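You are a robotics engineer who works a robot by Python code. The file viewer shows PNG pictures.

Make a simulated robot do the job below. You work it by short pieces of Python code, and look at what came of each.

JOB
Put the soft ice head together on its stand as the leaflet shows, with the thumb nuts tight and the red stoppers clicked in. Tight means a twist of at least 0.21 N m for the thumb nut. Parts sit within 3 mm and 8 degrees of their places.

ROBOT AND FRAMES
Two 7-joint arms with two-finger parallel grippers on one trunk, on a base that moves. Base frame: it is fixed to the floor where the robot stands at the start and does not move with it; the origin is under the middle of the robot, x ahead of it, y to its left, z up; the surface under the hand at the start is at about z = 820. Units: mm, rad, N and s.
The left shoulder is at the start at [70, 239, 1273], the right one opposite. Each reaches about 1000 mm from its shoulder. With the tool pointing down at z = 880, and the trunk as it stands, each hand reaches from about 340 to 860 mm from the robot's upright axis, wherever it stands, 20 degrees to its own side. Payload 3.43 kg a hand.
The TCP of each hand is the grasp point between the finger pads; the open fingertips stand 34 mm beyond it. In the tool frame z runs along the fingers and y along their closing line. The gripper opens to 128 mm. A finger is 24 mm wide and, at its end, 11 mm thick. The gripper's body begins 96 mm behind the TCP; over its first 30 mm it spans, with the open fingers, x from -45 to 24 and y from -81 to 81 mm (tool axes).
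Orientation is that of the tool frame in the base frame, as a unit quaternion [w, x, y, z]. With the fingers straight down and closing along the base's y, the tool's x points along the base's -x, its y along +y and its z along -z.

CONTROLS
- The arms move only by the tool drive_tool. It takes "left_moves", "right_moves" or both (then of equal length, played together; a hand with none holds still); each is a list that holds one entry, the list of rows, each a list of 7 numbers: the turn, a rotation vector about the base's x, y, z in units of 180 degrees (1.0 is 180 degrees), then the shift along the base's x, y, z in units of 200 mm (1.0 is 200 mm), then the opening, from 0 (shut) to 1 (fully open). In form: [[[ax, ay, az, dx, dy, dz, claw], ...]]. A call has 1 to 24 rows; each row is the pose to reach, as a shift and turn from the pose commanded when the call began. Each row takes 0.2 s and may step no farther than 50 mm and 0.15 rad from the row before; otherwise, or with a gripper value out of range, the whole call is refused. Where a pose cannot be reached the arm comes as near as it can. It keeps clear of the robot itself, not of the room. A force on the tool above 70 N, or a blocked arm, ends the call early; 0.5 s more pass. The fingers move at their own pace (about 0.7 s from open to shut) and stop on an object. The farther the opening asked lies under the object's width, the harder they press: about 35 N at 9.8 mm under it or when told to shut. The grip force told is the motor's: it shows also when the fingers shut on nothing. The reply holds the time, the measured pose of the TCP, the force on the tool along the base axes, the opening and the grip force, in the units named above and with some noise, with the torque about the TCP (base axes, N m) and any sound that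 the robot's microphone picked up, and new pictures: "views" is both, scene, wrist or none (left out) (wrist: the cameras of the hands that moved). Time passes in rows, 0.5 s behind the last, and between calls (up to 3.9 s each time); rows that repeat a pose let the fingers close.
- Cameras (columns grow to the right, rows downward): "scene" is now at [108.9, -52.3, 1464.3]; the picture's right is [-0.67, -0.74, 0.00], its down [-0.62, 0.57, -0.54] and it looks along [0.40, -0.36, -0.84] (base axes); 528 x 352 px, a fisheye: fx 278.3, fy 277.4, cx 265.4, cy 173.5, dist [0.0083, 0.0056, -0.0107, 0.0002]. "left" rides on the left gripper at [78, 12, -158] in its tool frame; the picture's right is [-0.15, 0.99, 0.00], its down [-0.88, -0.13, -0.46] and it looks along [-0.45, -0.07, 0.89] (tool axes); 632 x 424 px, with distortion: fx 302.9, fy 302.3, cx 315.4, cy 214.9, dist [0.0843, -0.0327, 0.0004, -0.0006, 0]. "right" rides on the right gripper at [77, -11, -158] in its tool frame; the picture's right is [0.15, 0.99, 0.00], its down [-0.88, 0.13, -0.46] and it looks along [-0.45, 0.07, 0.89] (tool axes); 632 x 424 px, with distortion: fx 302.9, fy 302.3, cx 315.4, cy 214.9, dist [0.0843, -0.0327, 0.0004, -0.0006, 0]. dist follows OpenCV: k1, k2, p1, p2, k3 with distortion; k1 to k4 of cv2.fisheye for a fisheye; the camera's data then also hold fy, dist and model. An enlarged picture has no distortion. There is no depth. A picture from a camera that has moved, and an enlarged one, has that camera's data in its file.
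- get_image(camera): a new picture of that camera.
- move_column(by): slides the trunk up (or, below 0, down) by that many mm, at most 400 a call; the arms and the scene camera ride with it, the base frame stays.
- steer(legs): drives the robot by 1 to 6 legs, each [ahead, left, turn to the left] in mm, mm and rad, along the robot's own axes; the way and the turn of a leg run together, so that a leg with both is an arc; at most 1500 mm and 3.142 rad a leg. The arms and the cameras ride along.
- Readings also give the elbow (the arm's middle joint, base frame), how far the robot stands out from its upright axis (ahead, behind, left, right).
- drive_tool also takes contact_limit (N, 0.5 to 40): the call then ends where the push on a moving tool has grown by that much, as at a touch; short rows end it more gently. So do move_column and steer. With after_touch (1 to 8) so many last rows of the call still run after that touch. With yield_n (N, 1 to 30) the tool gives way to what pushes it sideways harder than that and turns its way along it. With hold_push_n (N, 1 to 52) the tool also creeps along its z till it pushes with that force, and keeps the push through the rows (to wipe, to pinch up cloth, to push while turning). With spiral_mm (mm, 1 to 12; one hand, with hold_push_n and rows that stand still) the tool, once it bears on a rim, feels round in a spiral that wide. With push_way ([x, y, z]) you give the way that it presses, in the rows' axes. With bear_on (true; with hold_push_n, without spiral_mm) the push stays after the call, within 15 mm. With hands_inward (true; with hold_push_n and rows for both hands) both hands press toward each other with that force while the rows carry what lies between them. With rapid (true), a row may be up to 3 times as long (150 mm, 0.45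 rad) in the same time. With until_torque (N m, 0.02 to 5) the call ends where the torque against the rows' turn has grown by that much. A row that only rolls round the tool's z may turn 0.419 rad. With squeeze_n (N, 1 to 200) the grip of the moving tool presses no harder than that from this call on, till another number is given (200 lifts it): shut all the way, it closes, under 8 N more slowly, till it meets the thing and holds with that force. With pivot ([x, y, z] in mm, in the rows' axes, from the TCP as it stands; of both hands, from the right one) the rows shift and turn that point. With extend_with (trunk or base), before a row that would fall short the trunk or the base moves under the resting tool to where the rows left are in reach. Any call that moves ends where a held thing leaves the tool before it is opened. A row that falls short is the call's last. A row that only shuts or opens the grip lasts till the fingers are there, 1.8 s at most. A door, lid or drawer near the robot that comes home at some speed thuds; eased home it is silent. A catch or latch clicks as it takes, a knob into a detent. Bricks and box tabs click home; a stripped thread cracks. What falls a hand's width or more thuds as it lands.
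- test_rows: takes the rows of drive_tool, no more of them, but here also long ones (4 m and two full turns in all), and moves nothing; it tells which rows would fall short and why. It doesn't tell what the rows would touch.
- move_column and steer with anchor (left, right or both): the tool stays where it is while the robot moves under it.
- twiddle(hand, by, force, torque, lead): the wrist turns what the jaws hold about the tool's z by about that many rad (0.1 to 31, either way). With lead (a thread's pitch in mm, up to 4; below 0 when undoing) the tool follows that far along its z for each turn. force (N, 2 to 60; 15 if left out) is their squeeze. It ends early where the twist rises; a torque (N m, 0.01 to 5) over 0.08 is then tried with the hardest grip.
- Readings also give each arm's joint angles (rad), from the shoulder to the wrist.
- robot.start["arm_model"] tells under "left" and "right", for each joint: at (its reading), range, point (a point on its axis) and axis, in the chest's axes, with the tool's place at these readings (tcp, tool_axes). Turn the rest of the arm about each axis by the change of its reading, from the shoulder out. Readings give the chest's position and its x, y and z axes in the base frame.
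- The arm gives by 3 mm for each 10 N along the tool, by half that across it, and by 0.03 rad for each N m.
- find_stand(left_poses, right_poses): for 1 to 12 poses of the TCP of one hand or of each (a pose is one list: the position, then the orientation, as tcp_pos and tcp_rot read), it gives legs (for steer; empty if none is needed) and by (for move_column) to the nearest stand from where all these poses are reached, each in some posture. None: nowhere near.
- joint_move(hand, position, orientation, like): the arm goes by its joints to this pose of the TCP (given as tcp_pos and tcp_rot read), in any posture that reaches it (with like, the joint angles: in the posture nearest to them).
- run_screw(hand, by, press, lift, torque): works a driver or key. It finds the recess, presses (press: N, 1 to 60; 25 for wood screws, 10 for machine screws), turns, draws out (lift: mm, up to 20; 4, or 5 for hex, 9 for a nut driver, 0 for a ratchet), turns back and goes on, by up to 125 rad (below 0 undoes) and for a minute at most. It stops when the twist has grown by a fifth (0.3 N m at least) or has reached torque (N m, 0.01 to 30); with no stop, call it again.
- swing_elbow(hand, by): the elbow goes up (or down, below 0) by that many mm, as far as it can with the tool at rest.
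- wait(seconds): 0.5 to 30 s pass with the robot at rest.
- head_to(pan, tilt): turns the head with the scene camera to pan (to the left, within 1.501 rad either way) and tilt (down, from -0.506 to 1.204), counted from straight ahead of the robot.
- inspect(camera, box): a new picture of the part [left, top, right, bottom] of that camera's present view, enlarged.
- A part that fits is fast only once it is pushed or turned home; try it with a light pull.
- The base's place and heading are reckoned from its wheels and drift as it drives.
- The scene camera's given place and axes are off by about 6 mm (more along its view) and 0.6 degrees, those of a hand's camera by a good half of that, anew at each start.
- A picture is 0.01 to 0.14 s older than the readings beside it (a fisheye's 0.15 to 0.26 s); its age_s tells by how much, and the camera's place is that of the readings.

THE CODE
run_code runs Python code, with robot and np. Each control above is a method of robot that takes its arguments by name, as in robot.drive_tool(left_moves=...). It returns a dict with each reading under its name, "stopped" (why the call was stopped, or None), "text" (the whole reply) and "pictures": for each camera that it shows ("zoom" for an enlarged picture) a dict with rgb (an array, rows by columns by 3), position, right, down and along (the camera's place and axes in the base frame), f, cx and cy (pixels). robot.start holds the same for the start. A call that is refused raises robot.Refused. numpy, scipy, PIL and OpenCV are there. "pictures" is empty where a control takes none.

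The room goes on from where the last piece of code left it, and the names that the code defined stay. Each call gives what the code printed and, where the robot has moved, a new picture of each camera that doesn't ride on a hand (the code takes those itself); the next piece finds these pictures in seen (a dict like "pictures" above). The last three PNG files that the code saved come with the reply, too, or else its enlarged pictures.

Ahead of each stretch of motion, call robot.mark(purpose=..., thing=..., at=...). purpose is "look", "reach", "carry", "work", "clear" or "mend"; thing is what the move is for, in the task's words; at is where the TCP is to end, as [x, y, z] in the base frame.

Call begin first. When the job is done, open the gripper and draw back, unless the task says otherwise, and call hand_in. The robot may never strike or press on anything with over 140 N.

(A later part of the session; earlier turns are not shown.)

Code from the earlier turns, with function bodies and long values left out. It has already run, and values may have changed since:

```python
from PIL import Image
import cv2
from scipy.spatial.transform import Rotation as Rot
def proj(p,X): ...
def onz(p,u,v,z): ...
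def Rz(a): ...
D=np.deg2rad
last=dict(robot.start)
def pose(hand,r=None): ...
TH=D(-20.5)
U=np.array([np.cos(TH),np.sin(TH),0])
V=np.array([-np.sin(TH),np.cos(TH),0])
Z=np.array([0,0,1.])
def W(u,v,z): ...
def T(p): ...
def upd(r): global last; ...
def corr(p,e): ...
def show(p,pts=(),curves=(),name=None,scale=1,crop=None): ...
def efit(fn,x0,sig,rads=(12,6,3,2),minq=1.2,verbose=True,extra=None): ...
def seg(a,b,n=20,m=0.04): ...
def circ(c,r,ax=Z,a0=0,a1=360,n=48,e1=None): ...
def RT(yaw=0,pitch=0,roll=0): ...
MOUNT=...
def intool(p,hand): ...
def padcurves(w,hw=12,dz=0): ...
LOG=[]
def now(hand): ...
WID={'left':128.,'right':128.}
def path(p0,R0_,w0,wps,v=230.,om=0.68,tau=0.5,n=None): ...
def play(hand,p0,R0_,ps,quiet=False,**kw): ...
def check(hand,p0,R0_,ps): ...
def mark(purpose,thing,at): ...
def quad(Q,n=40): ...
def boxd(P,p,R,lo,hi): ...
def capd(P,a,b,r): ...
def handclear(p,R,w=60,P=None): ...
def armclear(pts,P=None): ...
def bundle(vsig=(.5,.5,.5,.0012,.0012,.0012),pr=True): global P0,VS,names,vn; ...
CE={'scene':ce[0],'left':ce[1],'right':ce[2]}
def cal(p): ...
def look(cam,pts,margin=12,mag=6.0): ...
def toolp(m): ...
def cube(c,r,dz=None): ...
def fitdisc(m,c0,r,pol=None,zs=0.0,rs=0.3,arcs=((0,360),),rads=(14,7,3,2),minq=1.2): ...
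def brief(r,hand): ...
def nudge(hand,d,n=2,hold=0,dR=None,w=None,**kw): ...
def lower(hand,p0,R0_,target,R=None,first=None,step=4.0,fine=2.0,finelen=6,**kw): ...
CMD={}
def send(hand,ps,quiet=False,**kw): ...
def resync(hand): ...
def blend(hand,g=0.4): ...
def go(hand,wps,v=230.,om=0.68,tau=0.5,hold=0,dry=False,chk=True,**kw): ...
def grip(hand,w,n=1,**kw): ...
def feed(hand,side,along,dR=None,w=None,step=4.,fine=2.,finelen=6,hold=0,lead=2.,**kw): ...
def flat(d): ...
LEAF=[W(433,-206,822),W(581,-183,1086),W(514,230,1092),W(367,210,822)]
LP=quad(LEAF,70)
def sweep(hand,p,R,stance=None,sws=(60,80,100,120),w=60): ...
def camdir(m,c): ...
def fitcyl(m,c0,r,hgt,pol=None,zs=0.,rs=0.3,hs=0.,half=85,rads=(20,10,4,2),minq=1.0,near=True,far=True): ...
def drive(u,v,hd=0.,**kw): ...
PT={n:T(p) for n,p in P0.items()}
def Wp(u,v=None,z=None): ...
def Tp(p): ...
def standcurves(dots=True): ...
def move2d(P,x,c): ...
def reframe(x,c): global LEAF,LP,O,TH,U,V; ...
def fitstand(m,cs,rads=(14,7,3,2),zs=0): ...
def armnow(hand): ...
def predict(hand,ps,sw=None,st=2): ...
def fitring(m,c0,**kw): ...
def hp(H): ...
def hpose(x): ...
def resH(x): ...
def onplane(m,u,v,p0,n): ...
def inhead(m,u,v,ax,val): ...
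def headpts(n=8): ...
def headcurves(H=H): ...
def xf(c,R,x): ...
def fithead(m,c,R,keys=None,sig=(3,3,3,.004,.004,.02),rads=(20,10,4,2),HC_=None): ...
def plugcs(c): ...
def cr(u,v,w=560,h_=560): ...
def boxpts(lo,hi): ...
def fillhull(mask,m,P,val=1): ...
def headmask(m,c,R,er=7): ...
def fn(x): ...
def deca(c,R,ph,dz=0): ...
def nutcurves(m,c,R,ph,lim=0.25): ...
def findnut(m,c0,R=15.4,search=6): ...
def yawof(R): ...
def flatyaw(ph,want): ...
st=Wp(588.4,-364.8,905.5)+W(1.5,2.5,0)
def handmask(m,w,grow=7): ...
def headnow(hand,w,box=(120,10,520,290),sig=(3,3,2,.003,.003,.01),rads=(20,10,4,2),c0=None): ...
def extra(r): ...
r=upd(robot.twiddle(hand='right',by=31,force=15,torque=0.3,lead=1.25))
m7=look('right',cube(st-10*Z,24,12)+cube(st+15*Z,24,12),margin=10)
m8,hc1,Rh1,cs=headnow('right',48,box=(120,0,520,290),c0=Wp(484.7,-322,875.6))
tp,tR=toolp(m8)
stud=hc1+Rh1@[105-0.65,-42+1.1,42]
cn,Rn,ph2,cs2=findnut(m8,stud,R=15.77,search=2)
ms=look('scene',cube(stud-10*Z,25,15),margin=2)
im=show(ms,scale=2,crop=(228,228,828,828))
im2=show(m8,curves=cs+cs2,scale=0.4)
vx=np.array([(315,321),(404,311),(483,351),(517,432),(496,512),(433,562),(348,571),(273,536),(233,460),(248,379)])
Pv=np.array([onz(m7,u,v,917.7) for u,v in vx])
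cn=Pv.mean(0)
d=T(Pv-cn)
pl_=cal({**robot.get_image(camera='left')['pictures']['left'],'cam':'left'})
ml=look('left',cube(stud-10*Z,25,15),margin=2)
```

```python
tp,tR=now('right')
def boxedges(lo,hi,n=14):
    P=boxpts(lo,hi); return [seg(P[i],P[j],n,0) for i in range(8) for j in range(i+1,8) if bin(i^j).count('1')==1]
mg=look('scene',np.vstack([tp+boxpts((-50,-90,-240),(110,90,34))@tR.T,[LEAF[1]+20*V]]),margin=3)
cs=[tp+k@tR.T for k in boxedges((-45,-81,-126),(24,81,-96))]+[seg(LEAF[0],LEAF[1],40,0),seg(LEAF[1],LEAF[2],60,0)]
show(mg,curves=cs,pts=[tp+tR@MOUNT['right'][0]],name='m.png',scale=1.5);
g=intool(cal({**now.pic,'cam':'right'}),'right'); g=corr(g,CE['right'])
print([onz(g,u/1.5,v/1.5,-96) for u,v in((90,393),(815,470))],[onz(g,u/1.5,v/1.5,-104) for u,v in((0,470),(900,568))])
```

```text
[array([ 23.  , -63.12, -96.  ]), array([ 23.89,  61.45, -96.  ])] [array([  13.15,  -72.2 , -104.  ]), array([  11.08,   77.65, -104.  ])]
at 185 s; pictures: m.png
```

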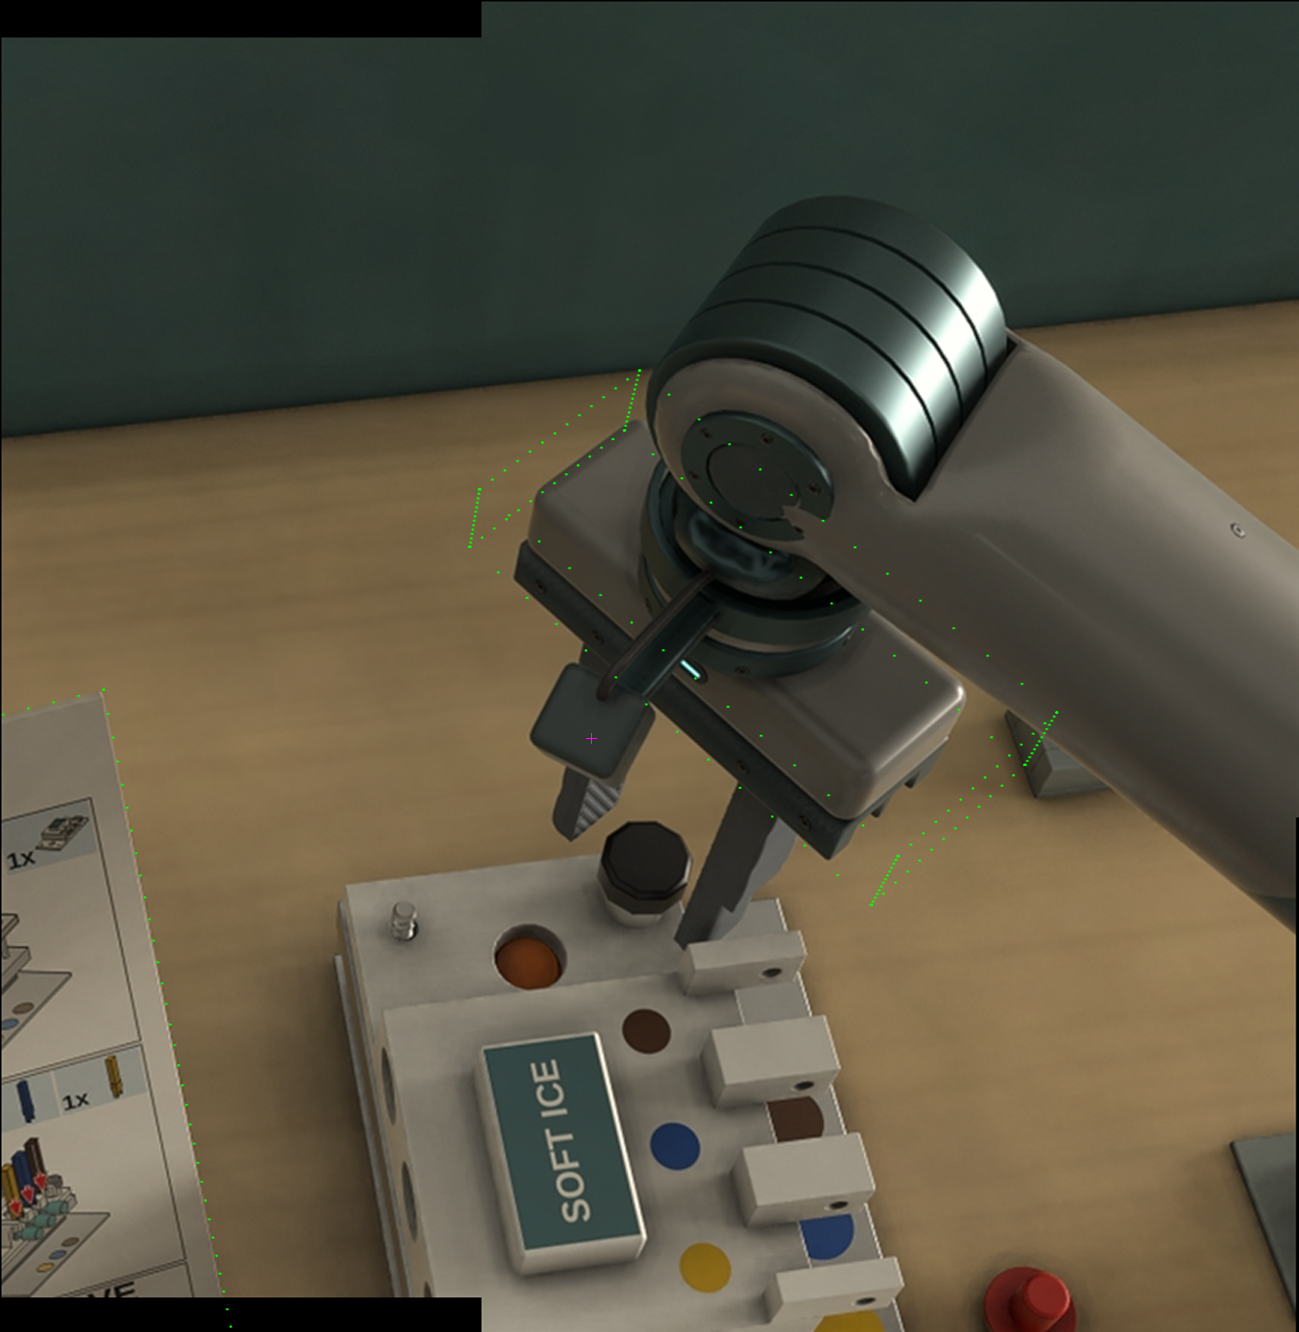

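```python
def handclear(p,R,w=60,P=None):
    P=LP if P is None else P; hw=max(64,w/2+17)
    return dict(fing=boxd(P,p,R,[-12,-w/2-20,-96],[12,w/2+20,34]),body=boxd(P,p,R,[-45,-hw,-150],[25,hw,-96]),cam=boxd(P,p,R,[30,-32,-190],[100,32,-138]),wrist=capd(P,p-R[:,2]*160,p-R[:,2]*236,55))
CMD['right']=now('right'); WID['right']=47.4; tp,tR=CMD['right']
mark('clear','thumb nut',Wp(500,-420,1030))
r=go('right',[(tp+[0,0,55],tR,47),(Wp(500,-420,1030),RT(60),44)],om=0.72); armnow('right')
nt=Wp(PT['nutFL']); nt[2]=850
mark('reach','second thumb nut',[nt[0],nt[1],875])
r=go('left',[([nt[0],nt[1],1000],RT(0),44),([nt[0],nt[1],900],RT(0),44,170)]); armnow('left')
m3=look('left',cube(nt-10*Z,22,15)); tp,tR=toolp(m3)
c,Rn,ph,cs=findnut(m3,nt,R=15.8)
show(m3,curves=cs,name='m.png',scale=0.7);
```

```text
right t=188.7 tcp [ 501.2 -418.8 1029.4] F [ 0.  -0.4  0.1] M [-0.02 -0.02 -0.03] w 44.5 g 0.1 q [ 0.79  0.95 -1.26  2.34  1.03 -1.62  0.26] elbow [ 382. -740. 1270.]
   at [ 501.  -419.6 1029.8] off [ 1.4  0.4 -0.2] rot mrad [3.9 3.3 2.1]
  swivel 80 leaflet clear {'upper': 490, 'fore': 248, 'fing': 200, 'body': 201, 'cam': 286, 'wrist': 214}
left t=191.2 tcp [695.  109.7 900.6] F [-0.2 -0.3 -0.4] M [ 0.   -0.01 -0.02] w 44.3 g 0.0 q [ 1.12  0.71 -1.73  1.51  1.22 -1.11  0.92] elbow [ 486.  327. 1298.]
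   at [694.6 110.  900.6] off [-2.5  2.3  0.6] rot mrad [3.2 2.1 2.3]
  swivel 97 leaflet clear {'upper': 155, 'fore': 79, 'fing': 168, 'body': 131, 'cam': 56, 'wrist': 105}
nut [697.3  109.42 850.  ] R 15.85 phase 14.4 inliers 0.64
at 191 s; pictures: scene, m.png
```

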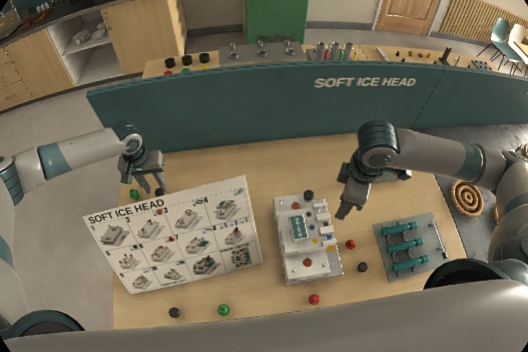

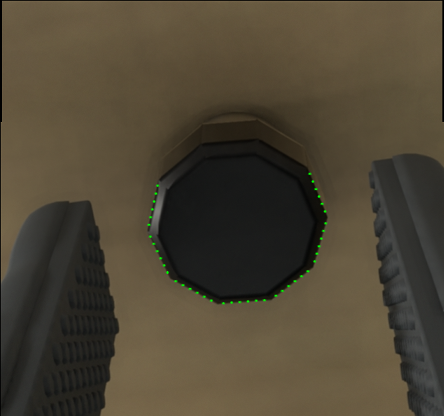

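```python
ya=flatyaw(ph,0); print(ya)
p0,R0_=CMD['left']; d=flat(c-tp)
r=send('left',path(p0,R0_,44,[(p0+d+[0,0,-9],RT(ya),40,60),(p0+d+[0,0,875.5-tp[2]],RT(ya),40,60)],tau=0.3),quiet=True)
r=grip('left',15)
tp,tR=now('left'); print(Tp(tp))
mark('carry','second thumb nut',Wp(379,-281,950))
r=go('left',[(tp+W(5,0,200),RT(0),15),(Wp(690,60,1185),RT(-15),15)]); armnow('left')
def leg_to(u,v,hd):
    x,y,h0=last['robot x, y, heading']
    d=Wp(u,v,0)-np.array([x,y,0]); dt=hd-h0
    w=Rz(-(h0+dt/2))@d/np.sinc(dt/2/np.pi)
    return [float(w[0]),float(w[1]),float(dt)]
r=drive(20,-260)
sc=look('scene',cube(Wp(484,-335,860),135,30),margin=0); show(sc,curves=standcurves(),name='s.png',scale=0.8);
```

```text
14.425373645122264
left t=193.2 tcp [698.1 110.  874.5] F [ 0.3  0.7 -0.2] M [ 0.01 -0.02 -0.02] w 30.5 g 35.1 q [ 1.08  0.68 -1.72  1.45  1.21 -1.08  1.14] elbow [ 487.  315. 1280.]
[698.45 109.18 875.4 ]
left t=195.7 tcp [ 688.8   59.9 1183.6] F [ 0.2 -0.  -0.2] M [-0.04 -0.   -0.01] w 30.5 g 34.8 q [ 1.53  0.77 -1.6   1.88  1.53 -1.53  0.85] elbow [ 505.  347. 1440.]
   at [ 687.9   60.  1184.5] off [-1.7  0.  -0.5] rot mrad [ 3.1  2.7 -0.1]
  swivel 91 leaflet clear {'upper': 288, 'fore': 283, 'fing': 137, 'body': 214, 'cam': 236, 'wrist': 238}
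base [  20.65 -260.99    0.  ] -0.22088162933842198 None
left t=197.8 tcp [ 606.5  -34.7 1182.2] F [-0.5 -0.7 -1.4] M [-0.05 -0.02  0.02] w 30.5 g 35.0 q [ 1.53  0.77 -1.6   1.89  1.52 -1.52  0.85] elbow [ 421.  253. 1437.]
right t=197.8 tcp [ 414.8 -514.8 1027.7] F [0.4 0.3 0.6] M [-0.03 -0.01  0.  ] w 44.5 g 0.0 q [ 0.81  0.96 -1.27  2.34  1.03 -1.61  0.26] elbow [ 297. -833. 1269.]
at 198 s; pictures: scene, s.png
```

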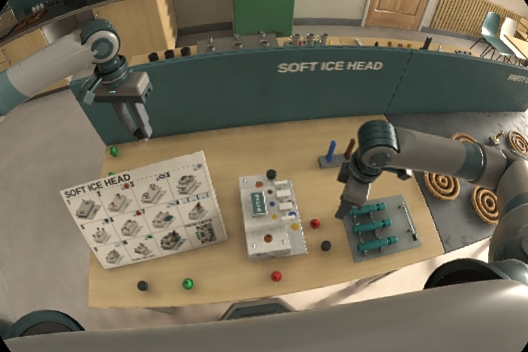

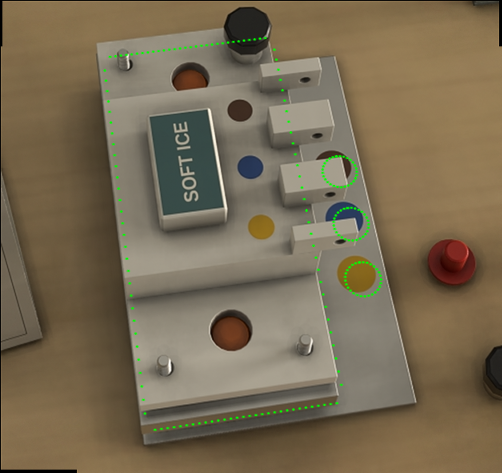

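```python
HCN=np.array([484.,-322.,875.6])
c1,R1,cs=fithead(sc,Wp(HCN)+W(4,3,0),Rz(TH),sig=(4,4,0.01,0,0,.02),rads=(10,6,3,2))
mr=look('right',Wp(HCN)+boxpts((-130,-80,0),(130,60,70))@Rz(TH).T,margin=0); mr['mask']=handmask(mr,45)
c2,R2,cs=fithead(mr,c1,Rz(TH),sig=(3,3,2,.003,.003,.01),rads=(16,8,4,2))
show(mr,curves=cs,name='m.png',scale=0.7);
```

```text
edges 233 of 392 median px 0.22
head [ 488.73 -320.77  875.6 ] yaw 0.15 tilt mrad [0. 0.] sd [0.06 0.06 0.01 0.   0.   1.  ]
numpy/_core/fromnumeric.py:3860: RuntimeWarning: Mean of empty slice.
  return _methods._mean(a, axis=axis, dtype=dtype,
numpy/_core/_methods.py:144: RuntimeWarning: invalid value encountered in scalar divide
  ret = ret.dtype.type(ret / rcount)
edges 0 of 392 median px nan
head [ 488.73 -320.77  875.6 ] yaw -0.00 tilt mrad [0. 0.] sd [ 3.  3.  2.  3.  3. 10.]
at 198 s; pictures: m.png
```

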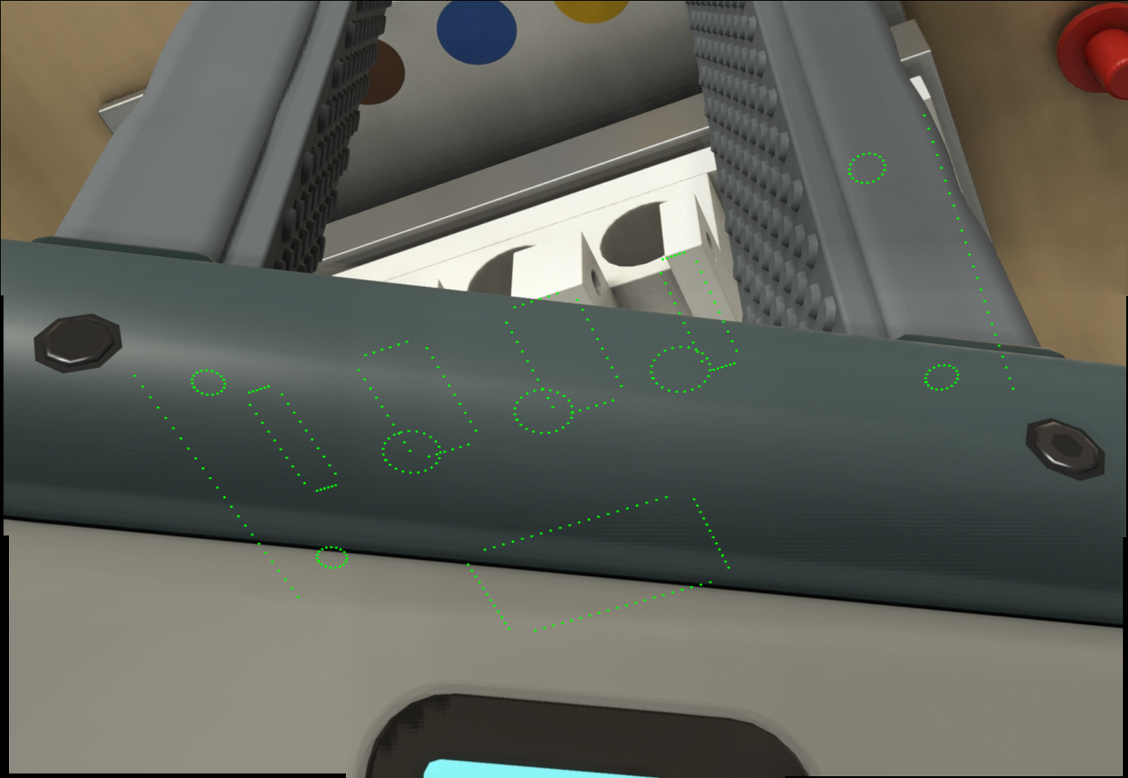

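```python
reframe([4.0,2.2,0.001],Wp(483.3,-322.5,0)); HEADP=(HCN,None)
st=Wp(378.3,-281.3,905.5)
wps=[(Wp(450,-215,1180),RT(-20),15),([st[0],st[1],1080],RT(-20),15),([st[0],st[1],1008],RT(-20),15,140)]
ps=go('left',wps,dry=True); predict('left',ps)
for ya in(-20,-90,-164): sweep('left',np.array([st[0],st[1],948]),RT(ya),sws=(70,90,110),w=40)
```

```text
14 rows: every row is in reach
  predicted clear {'upper': 117, 'fore': 127, 'fing': 60, 'body': 138, 'cam': 227, 'wrist': 182} joint margin (0.29, 4) end q [ 1.13  0.24 -1.75  2.12  1.06 -1.57  1.58]
  sw 70 q [ 0.76  0.26 -1.49  2.02  0.8  -1.76  1.3 ] err 0.00 margin 0.25 j6 elbow [ 386.   56. 1144.] clear 94 104
  sw 90 q [ 1.03  0.25 -1.79  2.02  0.94 -1.51  1.51] err 0.00 margin 0.49 j4 elbow [ 452.   49. 1224.] clear 93 103
  sw 110 q [ 1.27  0.15 -2.08  2.02  1.04 -1.24  1.69] err 0.00 margin 0.49 j3 elbow [ 497.   12. 1309.] clear 156 148
  hand {'fing': 84, 'body': 110, 'cam': 198, 'wrist': 153}
  sw 70 q [ 0.76  0.26 -1.49  2.02  0.8  -1.76  0.08] err 0.00 margin 0.25 j6 elbow [ 386.   56. 1144.] clear 94 104
  sw 90 q [ 1.03  0.25 -1.79  2.02  0.94 -1.51  0.29] err 0.00 margin 0.49 j4 elbow [ 452.   49. 1224.] clear 93 103
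  sw 110 q [ 1.27  0.15 -2.08  2.02  1.04 -1.24  0.47] err 0.00 margin 0.49 j3 elbow [ 497.   12. 1309.] clear 156 148
  hand {'fing': 89, 'body': 119, 'cam': 146, 'wrist': 153}
  sw 70 q [ 0.76  0.26 -1.49  2.02  0.8  -1.76 -1.21] err 0.00 margin 0.25 j6 elbow [ 386.   56. 1144.] clear 94 104
  sw 90 q [ 1.03  0.25 -1.79  2.02  0.94 -1.51 -1.  ] err 0.00 margin 0.49 j4 elbow [ 452.   49. 1224.] clear 93 103
  sw 110 q [ 1.27  0.15 -2.08  2.02  1.04 -1.24 -0.82] err 0.00 margin 0.49 j3 elbow [ 497.   12. 1309.] clear 156 148
  hand {'fing': 99, 'body': 151, 'cam': 106, 'wrist': 153}
at 198 s; pictures: scene
```

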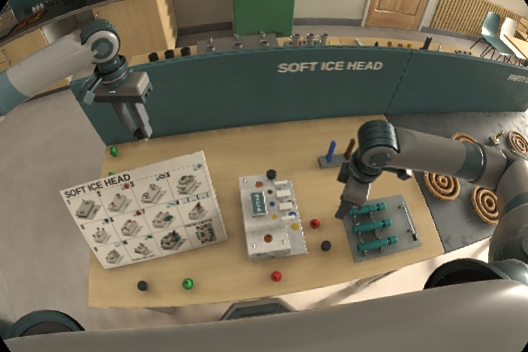

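```python
mark('carry','second thumb nut',[st[0],st[1],949])
r=go('left',wps); armnow('left')
m6=look('left',cube(st-10*Z,14,12)+cube(st+60*Z,20,12),margin=15); tp,tR=toolp(m6)
cn,Rn,ph2,cs=findnut(m6,tp+tR@[0,0,25.5],R=15.8,search=2)
im=show(m6,curves=cs+[circ(st,3,n=16),circ(st-17.9*Z,5,n=24)]); uv=proj(m6,st-8*Z).astype(int); print(uv)
im2=show(m6,curves=[circ(st,3,n=16),circ(st-17.9*Z,5,n=24)],scale=4,crop=(uv[0]*4-280,uv[1]*4-300,uv[0]*4+280,uv[1]*4+300))
Image.fromarray(np.hstack([im2,cv2.resize(im,(int(im.shape[1]*600/im.shape[0]),600))])).save('m.png')
```

```text
left t=201.1 tcp [ 380.  -279.9 1007.3] F [-0.4 -0.5  0.1] M [ 0.01  0.   -0.03] w 30.5 g 35.3 q [ 1.22  0.21 -1.85  2.13  1.09 -1.47  1.65] elbow [ 489.   36. 1297.]
   at [ 379.5 -280.4 1008.9] off [-2.  -0.8  0.9] rot mrad [3.5 4.9 2.3]
  swivel 98 leaflet clear {'upper': 142, 'fore': 152, 'fing': 122, 'body': 139, 'cam': 228, 'wrist': 182}
nut [ 375.61 -281.92  983.44] R 15.89 phase 15.9 inliers 0.71
[329 236]
at 201 s; pictures: scene, m.png
```

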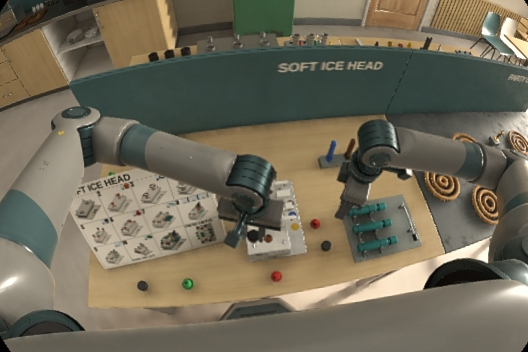

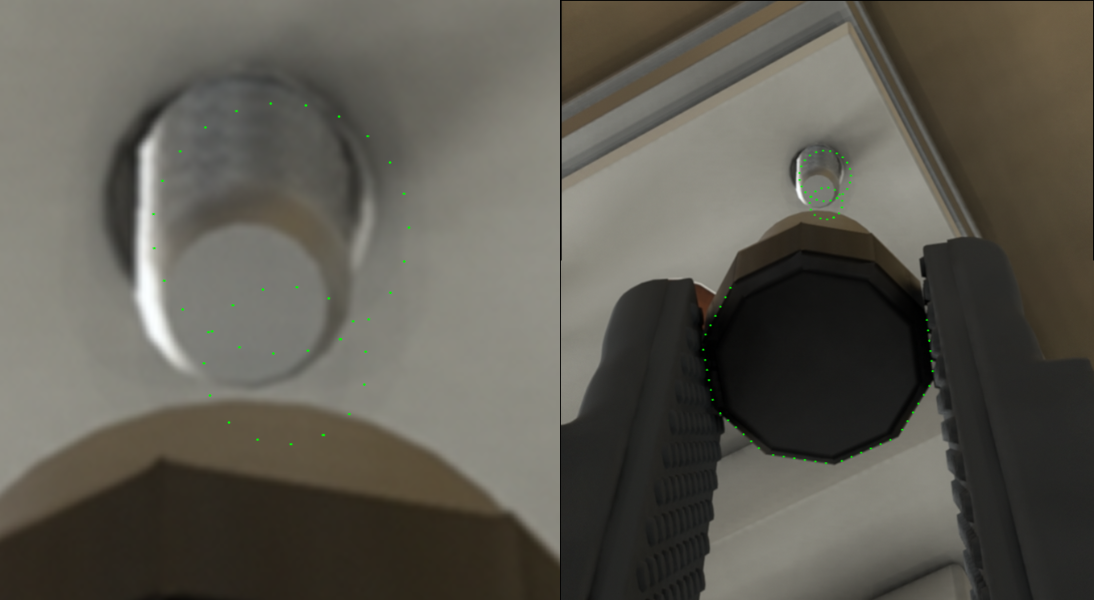

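```python
import builtins
def brief(r,hand):
    hs=[hand] if isinstance(hand,str) else hand
    keys=[k for k in r if k not in('text','pictures','stopped') and 'joints allow' not in k and not k.startswith(('left_','right_','stopped in')) and k not in('time_s','trunk travel left (down, up)','robot x, y, heading','stands out','chest position','chest axes','head pan, tilt')]
    for hnd in hs:
        p,R=pose(hnd,r); print(hnd,'t=%.1f'%r['time_s'],'tcp',Tp(p).round(1),'F',T(r[hnd+'_ft_force']).round(1),'M',T(r[hnd+'_ft_torque']),'w',r[hnd+'_gripper_width'],'g',r[hnd+'_grasp_force'])
    if r.get('stopped') or keys: print('  NOTE:',(r.get('stopped') or '')[:150],{k:r[k] for k in keys})
    LOG.append({k:v for k,v in r.items() if k!='pictures'})
def go(hand,wps,v=230.,om=0.68,tau=0.5,hold=0,dry=False,chk=True,**kw):
    p0,R0_=CMD[hand]; ps=path(p0,R0_,WID[hand],wps,v,om,tau); ps+=[ps[-1]]*hold
    if chk or dry:
        t=check(hand,p0,R0_,ps)
        if dry: print(len(ps),'rows:',t); return ps
        if 'every row' not in t: print('NOT MOVED:',t); raise RuntimeError('out of reach')
    r=send(hand,ps,**kw)
    if not r['stopped']:
        tp,tR=blend(hand,0.25); print('   at',Tp(tp).round(1),'off',T(tp-ps[-1][0]).round(1),'rot mrad',T(Rot.from_matrix(tR@ps[-1][1].T).as_rotvec()*1e3).round(1),'q',np.array(r[hand+'_joint angles']))
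    return r
def feed(hand,side,along,dR=None,w=None,step=4.,fine=2.,finelen=6,hold=0,lead=2.,**kw):
    p0,R0_=CMD[hand]; side=np.array(side,float); along=np.array(along,float); L=np.linalg.norm(along); w=WID[hand] if w is None else w
    R=R0_ if dR is None else Rot.from_rotvec(dR).as_matrix()@R0_
    ds=[min(lead,L)]
    while ds[-1]<L-1e-6: ds.append(min(L,ds[-1]+(fine if L-ds[-1]<=finelen+step/2 else step)))
    ps=[(p0+side+along*d/max(L,1e-9),R,w) for d in ds]; ps+=[ps[-1]]*hold
    r=send(hand,ps,**kw); tp,tR=now(hand); print('   at',Tp(tp).round(1)); return r
tip=onz(m6,320.1,236.4,905.5); d=flat(tip-cn-tR[:,2]*30); print(Tp(tip),T(d))
r=feed('left',d,[0,0,945-tp[2]],step=5,fine=3,finelen=22,contact_limit=4)
```

```text
[ 375.55 -281.46  905.5 ] [0.08 0.35 0.  ]
left t=204.9 tcp [ 378.  -280.6  949.6] F [-1.2 -1.  -0.5] M [-0.    0.04  0.01] w 30.5 g 34.5
  NOTE: stopped in row 17 (left hand): the force on the tool changed by as much as was asked; the commanded pose now lies on the row's line, as far along as t {}
   at [ 376.5 -283.   949.7]
at 205 s; pictures: scene
```

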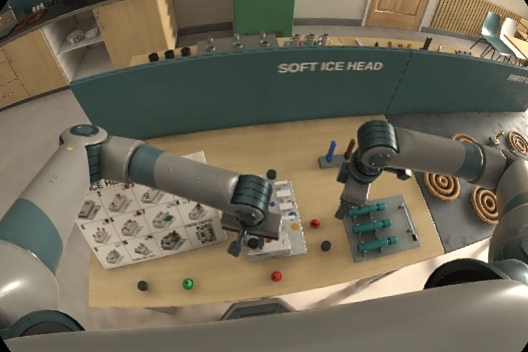

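```python
tp,tR=now('left')
mark('work','second thumb nut',tp-[0,0,4])
r=upd(robot.twiddle(hand='left',by=28,force=15,torque=0.3,lead=1.25)); brief(r,'left'); armnow('left')
tp,tR=now('left'); print(Tp(tp),yawof(tR),r['left_joint angles'])
m7=look('left',cube(st-10*Z,24,12)+cube(st+15*Z,24,12),margin=10)
cn,Rn,ph2,cs=findnut(m7,np.array([st[0],st[1],921]),R=15.8,search=4)
show(m7,curves=cs,name='m.png',scale=0.7);
```

```text
left t=272.4 tcp [ 374.3 -280.4  944. ] F [-0.6 -0.6 -0.3] M [ 0.02 -0.02 -0.01] w 48.3 g 0.0
  NOTE: the twist at the wrist rose to the torque asked for {'fingers rolled': 19.111, 'strokes': 8}
  swivel 115 leaflet clear {'upper': 174, 'fore': 156, 'fing': 95, 'body': 126, 'cam': 125, 'wrist': 155}
[ 375.67 -281.94  945.14] 164.4682121565927 [1.323, 0.108, -2.157, 2.025, 1.035, -1.171, -1.306]
nut [ 375.13 -281.77  921.  ] R 15.79 phase 12.8 inliers 0.94
at 272 s; pictures: scene, m.png
```

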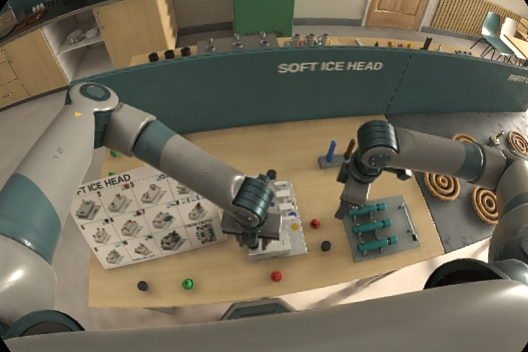

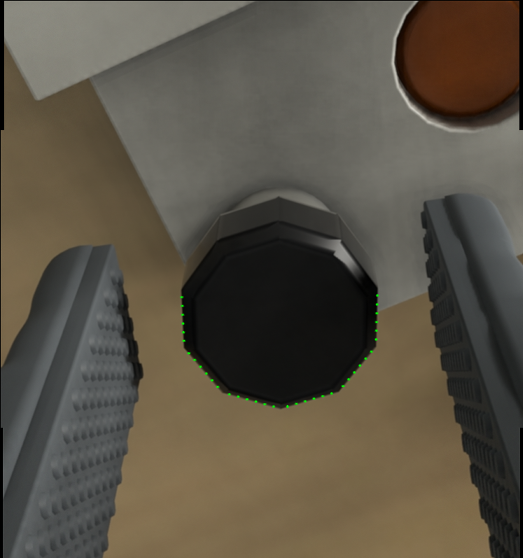

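```python
CMD['left']=now('left'); WID['left']=48; tp,tR=CMD['left']
nt=Wp(PT['nutNL']); nt[2]=850
wps=[(tp+[0,0,42],tR,48),(Wp(345,-150,985),RT(-150),46),(nt*[1,1,0]+[0,0,945],RT(-90),44),(nt*[1,1,0]+[0,0,900],RT(-90),44,140)]
ps=go('left',wps,dry=True); predict('left',ps); predict('left',ps,90)
```

```text
19 rows: every row is in reach
  predicted clear {'upper': 182, 'fore': 161, 'fing': 58, 'body': 100, 'cam': 123, 'wrist': 135} joint margin (0.09, 4) end q [ 1.06  1.08 -2.16  2.28  0.6  -1.06 -0.02]
  predicted clear {'upper': 95, 'fore': 105, 'fing': 58, 'body': 100, 'cam': 123, 'wrist': 135} joint margin (0.09, 4) end q [ 0.27  1.12 -1.17  2.28  0.65 -1.32 -0.39]
at 272 s; pictures: scene
```

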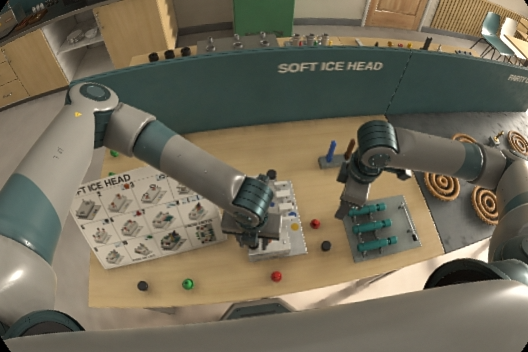

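```python
mark('reach','fourth thumb nut',[nt[0],nt[1],875])
r=go('left',wps); armnow('left')
nr=Wp(PT['nutN']); nr[2]=850
mark('reach','third thumb nut',[nr[0],nr[1],875])
wps=[(nr*[1,1,0]+[0,0,950],RT(105),44),(nr*[1,1,0]+[0,0,900],RT(110),44,140)]
r=go('right',wps)
m3=look('right',cube(nr-10*Z,22,15)); tp,tR=toolp(m3)
c,Rn,ph,cs=findnut(m3,nr,R=15.8)
m3l=look('left',cube(nt-10*Z,22,15)); cl,Rl,phl,csl=findnut(m3l,nt,R=15.8)
a=show(m3,curves=cs,scale=0.6); b=show(m3l,curves=csl,scale=0.6); hgt=min(a.shape[0],b.shape[0]); Image.fromarray(np.hstack([a[:hgt],b[:hgt]])).save('m.png')
```

```text
left t=276.8 tcp [303.5  62.3 898.2] F [-0.1 -0.6  0.4] M [ 0.02  0.02 -0.01] w 44.6 g 0.1
   at [304.   59.8 899.6] off [-0.1 -0.1 -0.4] rot mrad [ 4.8 -1.5  2.2] q [ 0.98  1.09 -2.06  2.27  0.59 -1.09 -0.05]
  swivel 112 leaflet clear {'upper': 278, 'fore': 167, 'fing': 57, 'body': 100, 'cam': 138, 'wrist': 135}
right t=279.4 tcp [ 358.1 -495.   901.2] F [-0.1  0.6  0.8] M [-0.    0.01 -0.01] w 44.5 g 0.1
   at [ 358.2 -494.3  901.8] off [-1.6  0.7  1.8] rot mrad [ 1.9 -2.4 -4.6] q [ 0.69  0.89 -1.56  2.2   0.71 -1.38 -0.52]
nut [ 356.34 -492.76  850.  ] R 15.91 phase 24.2 inliers 0.98
nut [299.55  60.1  850.  ] R 15.96 phase 9.3 inliers 0.61
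at 279 s; pictures: scene, m.png
```

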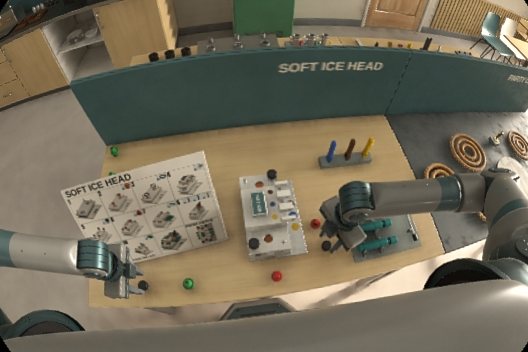

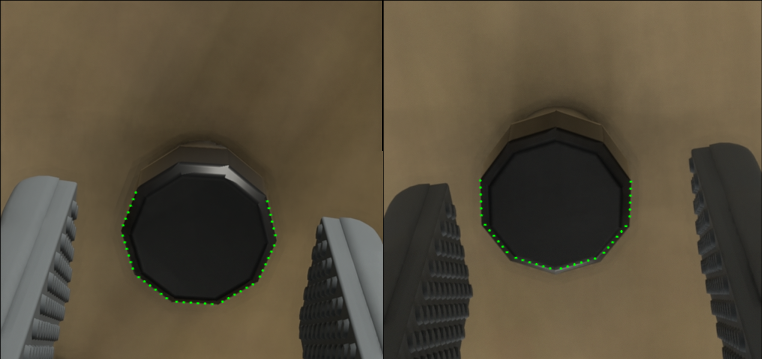

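```python
def picknut(hand,c,ph,want,tp):
    ya=flatyaw(ph,want); p0,R0_=CMD[hand]; d=flat(c-tp)
    send(hand,path(p0,R0_,44,[(p0+d+[0,0,-9],RT(ya),40,60),(p0+d+[0,0,875.3-tp[2]],RT(ya),40,60)],tau=0.3),quiet=True)
    grip(hand,15); return ya
def seestud(hand,st):
    m6=look(hand,cube(st-10*Z,14,12)+cube(st+60*Z,20,12),margin=15); tp,tR=toolp(m6)
    cn,Rn,ph2,cs=findnut(m6,tp+tR@[0,0,25.5],R=15.8,search=2)
    im=show(m6,curves=cs); uv=proj(m6,st-8*Z).astype(int); print('crop origin',uv[0]-70,uv[1]-75)
    im2=show(m6,curves=[circ(st,3,n=16)],scale=4,crop=(uv[0]*4-280,uv[1]*4-300,uv[0]*4+280,uv[1]*4+300))
    Image.fromarray(np.hstack([im2,cv2.resize(im,(int(im.shape[1]*600/im.shape[0]),600))])).save('m.png')
    return m6,cn,(uv[0]-70-.375,uv[1]-75-.375)
ya=picknut('right',c,ph,118,tp); print(ya)
tp,tR=now('right'); st=Wp(588.3,-281.2,905.5)+W(-1.5,1,0)
wps=[(tp+W(15,0,110),RT(ya),15),(Wp(440,-440,1028),RT(135),15),([st[0],st[1],1028],RT(160),15),([st[0],st[1],1008],RT(160),15,100)]
ps=go('right',wps,dry=True); predict('right',ps)
print([(y,min(int(v) for v in handclear(np.array([st[0],st[1],945]),RT(y),48).values())) for y in range(220,-80,-20)])
mark('carry','third thumb nut',[st[0],st[1],949])
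r=go('right',wps); armnow('right')
m6,cn,org=seestud('right',st)
```

```text
right t=281.7 tcp [ 357.3 -493.1  873.9] F [0.2 0.2 0. ] M [ 0.01 -0.01 -0.02] w 30.4 g 34.9
132.19783287525718
13 rows: every row is in reach
  predicted clear {'upper': 408, 'fore': 125, 'fing': 67, 'body': 31, 'cam': 107, 'wrist': 72} joint margin (0.23, 4) end q [ 1.23  0.28 -1.65  1.59  1.24 -1.41 -1.45]
[(220, 29), (200, 29), (180, 29), (160, 19), (140, 22), (120, 42), (100, 44), (80, 40), (60, 22), (40, 18), (20, 29), (0, 29), (-20, 28), (-40, 34), (-60, 8)]
right t=285.0 tcp [ 586.2 -280.1 1010.3] F [ 0.4 -0.2 -0.5] M [-0.01  0.01  0.04] w 30.4 g 35.2
   at [ 585.  -278.7 1008.9] off [-1.8  1.5  0.9] rot mrad [ 4.6 -0.4 -0.6] q [ 1.16  0.3  -1.54  1.62  1.17 -1.49 -1.46]
  swivel 86 leaflet clear {'upper': 407, 'fore': 130, 'fing': 67, 'body': 33, 'cam': 109, 'wrist': 74}
nut [ 585.43 -279.17  983.45] R 16.03 phase 34.8 inliers 0.33
crop origin 257 144
at 285 s; pictures: scene, m.png
```

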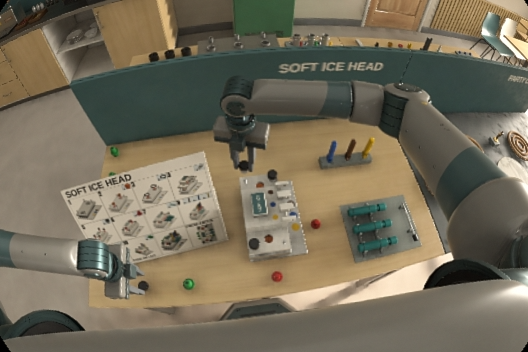

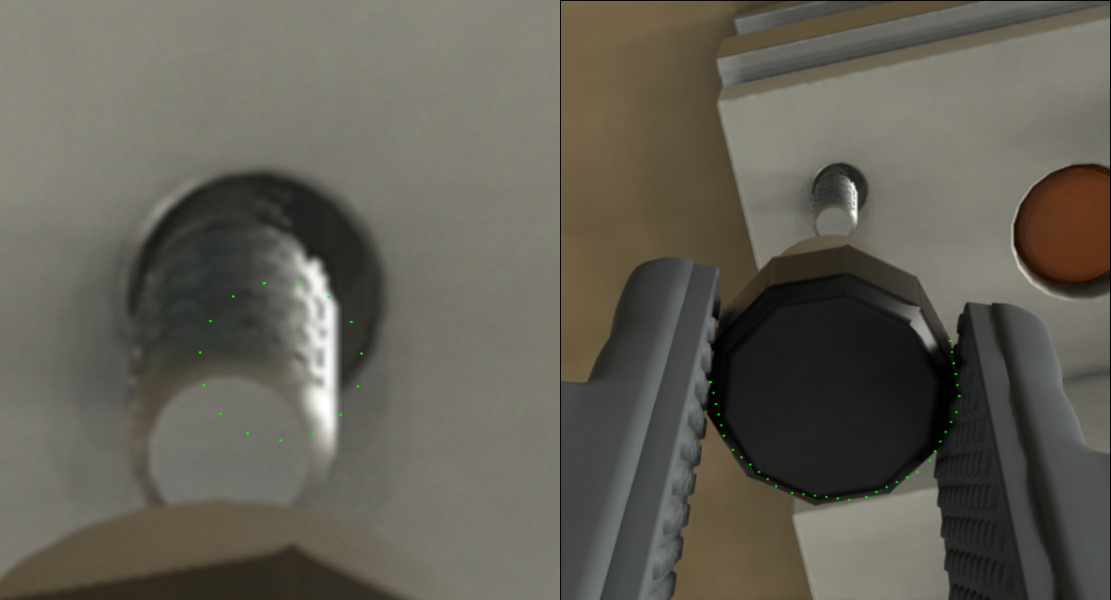

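```python
def fitnut(m,c1,ph,R=15.85):
    e=camdir(m,c1); v0=deca(c1,R,ph)
    def cs(x):
        vs=deca(c1+x[0]*U+x[1]*V,R+x[3],ph+x[2]); return [seg(vs[k],vs[k+1],6,.12) for k in range(10) if ((v0[k]+v0[k+1])/2-c1)@e<0.35*R]
    x=efit(lambda x:[(m,k) for k in cs(x)],[0,0,0,0],[1.5,1.5,.08,.15],rads=(8,5,3)); c=c1+x[0]*U+x[1]*V; print(Tp(c),R+x[3]); return c
tp,tR=toolp(m6); cn=fitnut(m6,cn,D(yawof(tR)+108))
tip=onz(m6,org[0]+231/4,org[1]+455/4,905.5); d=flat(tip-cn-tR[:,2]*30); print(Tp(tip),T(d))
r=feed('right',d,[0,0,945-tp[2]],step=5,fine=3,finelen=22,contact_limit=4)
```

```text
edges 12 of 36 median px 0.58
[ 585.15 -279.16  983.45] 15.770783292158095
[ 583.67 -277.67  905.5 ] [-1.49  1.36  0.  ]
right t=288.2 tcp [ 585.8 -278.6  960.5] F [ 0.3  0.  -1.3] M [-0.04 -0.01 -0.02] w 30.4 g 35.4
  NOTE: stopped in row 13 (right hand): the force on the tool changed by as much as was asked; the commanded pose now lies on the row's line, as far along as  {}
   at [ 584.  -278.2  960.2]
at 288 s; pictures: scene
```

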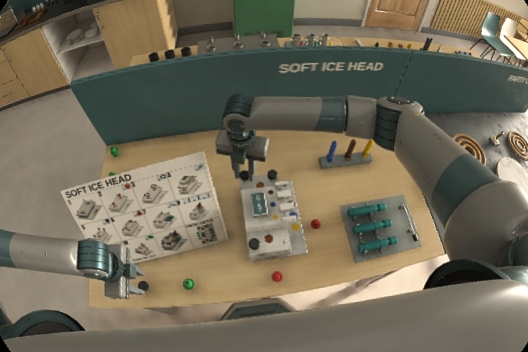

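```python
r=send('right',[(*CMD['right'],15)]*2,hold_push_n=8,spiral_mm=2.5)
tp,tR=now('right'); print(Tp(tp),yawof(tR))
```

```text
right t=295.3 tcp [ 585.2 -279.5  948.1] F [ 1.   2.6 -1.6] M [ 0.01 -0.01 -0.02] w 30.4 g 34.8
  NOTE: stopped in row 2 (right hand): it sank and bears again, or is held from two sides; the commanded pose is now the measured one {'the right tool went since the first touch': [-0.1, 0.0, -0.1]}
[ 584.67 -277.73  947.83] 159.66211836251244
at 295 s; pictures: scene
```

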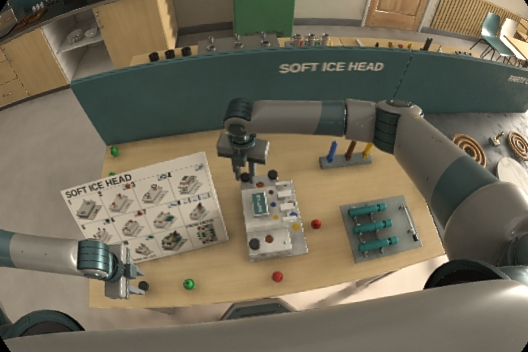

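```python
mark('work','third thumb nut',tp-[0,0,4])
r=upd(robot.twiddle(hand='right',by=26,force=15,torque=0.3,lead=1.25)); brief(r,'right'); armnow('right')
tp,tR=now('right'); print(Tp(tp),yawof(tR),r['right_joint angles'])
m7=look('right',cube(st-10*Z,24,12)+cube(st+15*Z,24,12),margin=10)
cn,Rn,ph2,cs=findnut(m7,np.array([st[0],st[1],921]),R=15.8,search=5)
show(m7,curves=cs,name='m.png',scale=0.6);
```

```text
right t=376.4 tcp [ 585.4 -278.2  944.4] F [ 0.4  0.3 -0.5] M [-0.03  0.03  0.02] w 48.7 g 0.1
  NOTE: the twist at the wrist rose to the torque asked for {'fingers rolled': 18.291, 'strokes': 9}
  swivel 78 leaflet clear {'upper': 380, 'fore': 77, 'fing': 78, 'body': 46, 'cam': 124, 'wrist': 42}
[ 585.57 -278.68  944.49] 90.05174208900289 [0.984, 0.269, -1.447, 1.513, 1.002, -1.496, -0.342]
nut [ 585.96 -278.94  921.  ] R 15.78 phase 34.6 inliers 0.83
at 376 s; pictures: scene, m.png
```

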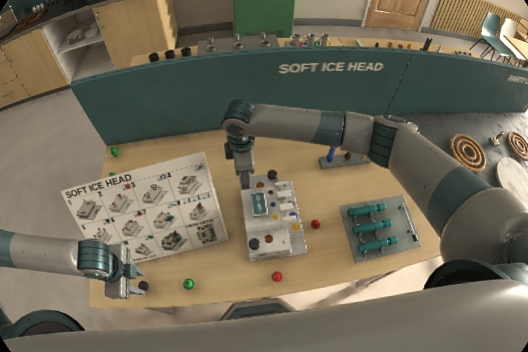

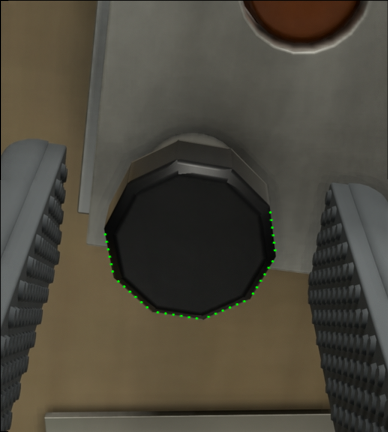

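```python
CMD['right']=now('right'); WID['right']=48; tp,tR=CMD['right']
mark('clear','third thumb nut',Wp(480,-600,1000))
r=go('right',[(tp+[0,0,62],tR,48),(Wp(520,-480,1015),RT(45),40),(Wp(480,-600,1000),RT(10),30)])
m3l=look('left',cube(cl-10*Z,22,15)); tp,tR=toolp(m3l); cl,Rl,phl,csl=findnut(m3l,cl,R=15.8,search=3)
mark('reach','fourth thumb nut',[cl[0],cl[1],875])
ya=picknut('left',cl,phl,-80,tp); print(ya)
tp,tR=now('left'); st=Wp(378.3,-365.3,905.5)+W(-2.5,0,0)
wps=[(tp+W(5,-10,75),RT(ya),15),(Wp(330,-150,1010),RT(-50),15),([st[0],st[1],1022],RT(-25),15),([st[0],st[1],1008],RT(-25),15,100)]
ps=go('left',wps,dry=True); predict('left',ps)
mark('carry','fourth thumb nut',[st[0],st[1],949])
r=go('left',wps); armnow('left')
m6,cn,org=seestud('left',st)
```

```text
right t=380.2 tcp [ 479.7 -601.7 1000.6] F [ 0.2 -0.3  0.3] M [ 0.02  0.02 -0.02] w 30.9 g 0.1
   at [ 478.8 -601.7  999.7] off [-1.2 -1.7 -0.3] rot mrad [2.6 0.  1.8] q [ 0.7   1.03 -1.1   2.06  1.06 -1.5   0.77]
nut [299.53  60.14 850.  ] R 15.96 phase 9.1 inliers 0.56
left t=382.7 tcp [298.5  61.4 874.2] F [-1.3  0.5 -0.3] M [-0.01  0.01  0.01] w 30.6 g 35.4
-62.88506670624083
15 rows: every row is in reach
  predicted clear {'upper': 184, 'fore': 163, 'fing': 66, 'body': 90, 'cam': 157, 'wrist': 131} joint margin (0.05, 4) end q [ 1.36 -0.03 -1.98  1.94  1.22 -1.28  1.64]
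left t=386.2 tcp [ 375.4 -363.4 1007.2] F [ 0.2  0.8 -0.7] M [-0.02 -0.02 -0.04] w 30.6 g 35.0
   at [ 375.3 -365.1 1008.5] off [-0.5  0.2  0.5] rot mrad [3.7 3.3 3.6] q [ 0.99  0.05 -1.62  1.95  1.   -1.71  1.44]
  swivel 80 leaflet clear {'upper': 95, 'fore': 105, 'fing': 179, 'body': 188, 'cam': 257, 'wrist': 227}
nut [ 375.88 -365.49  983.02] R 16.02 phase 11.1 inliers 0.69
crop origin 266 161
at 386 s; pictures: scene, m.png
```

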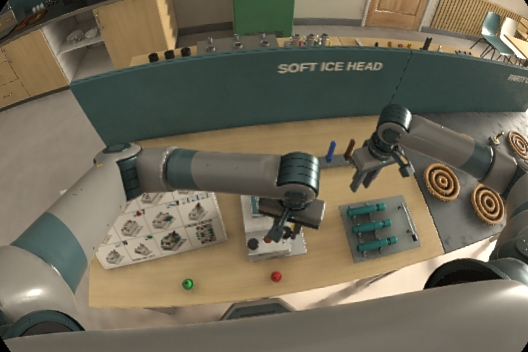

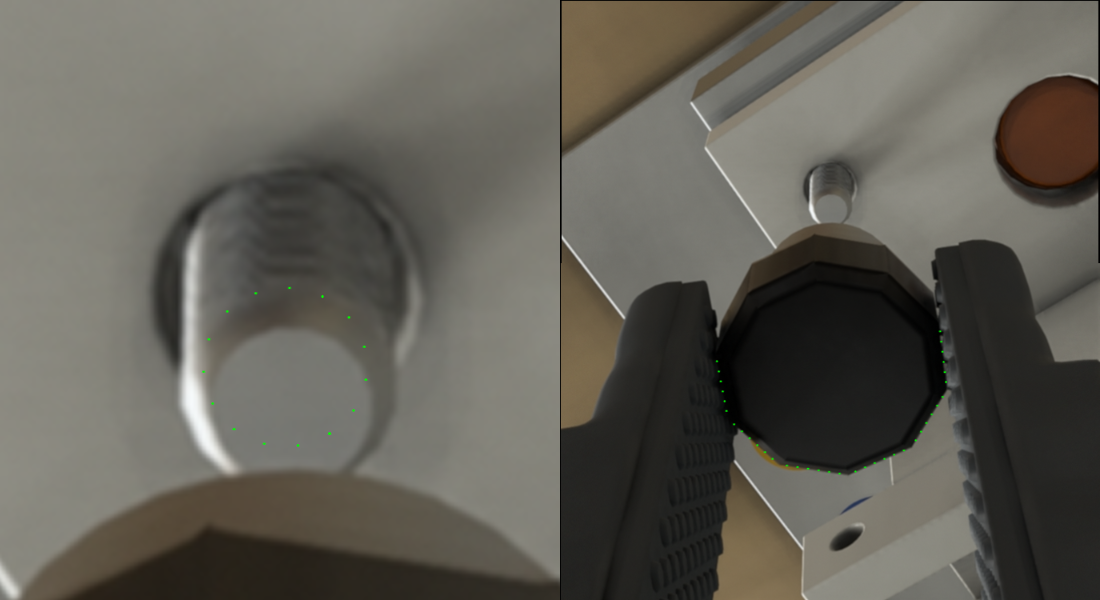

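```python
tp,tR=toolp(m6)
tip=onz(m6,org[0]+290/4,org[1]+406/4,905.5); d=flat(tip-cn-tR[:,2]*30); print(Tp(tip),T(d))
r=feed('left',d,[0,0,945-tp[2]],step=5,fine=3,finelen=22,contact_limit=4)
tp,tR=now('left')
if tp[2]>953:
    r=send('left',[(*CMD['left'],15)]*2,hold_push_n=8,spiral_mm=2.5); tp,tR=now('left'); print(Tp(tp))
if tp[2]<952:
    mark('work','fourth thumb nut',tp-[0,0,4])
    r=upd(robot.twiddle(hand='left',by=26,force=15,torque=0.3,lead=1.25)); brief(r,'left'); armnow('left')
    tp,tR=now('left'); print(Tp(tp),yawof(tR),r['left_joint angles'])
    m7=look('left',cube(st-10*Z,24,12)+cube(st+15*Z,24,12),margin=10)
    cn,Rn,ph2,cs=findnut(m7,np.array([st[0],st[1],921]),R=15.8,search=5)
    show(m7,curves=cs,name='m.png',scale=0.6)
```

```text
[ 377.14 -365.94  905.5 ] [ 1.36 -0.56  0.  ]
left t=390.0 tcp [ 376.4 -365.4  947.1] F [-0.3  0.1  0.2] M [-0.01  0.04  0.01] w 30.6 g 34.7
  NOTE: stopped in row 17 (left hand): the force on the tool changed by as much as was asked; the commanded pose now lies on the row's line, as far along as t {}
   at [ 376.9 -365.5  948.1]
left t=469.6 tcp [ 376.1 -366.4  944.6] F [0.1 0.1 0.2] M [-0.04  0.01 -0.03] w 48.4 g 0.0
  NOTE: the twist at the wrist rose to the torque asked for {'fingers rolled': 20.001, 'strokes': 9}
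  swivel 120 leaflet clear {'upper': 201, 'fore': 175, 'fing': 167, 'body': 163, 'cam': 253, 'wrist': 202}
[ 375.39 -366.87  943.22] 91.41453648342471 [1.372, -0.115, -2.185, 1.843, 1.176, -1.079, -2.564]
nut [ 375.24 -365.71  921.  ] R 15.78 phase 0.7 inliers 0.47
at 470 s; pictures: scene, m.png
```

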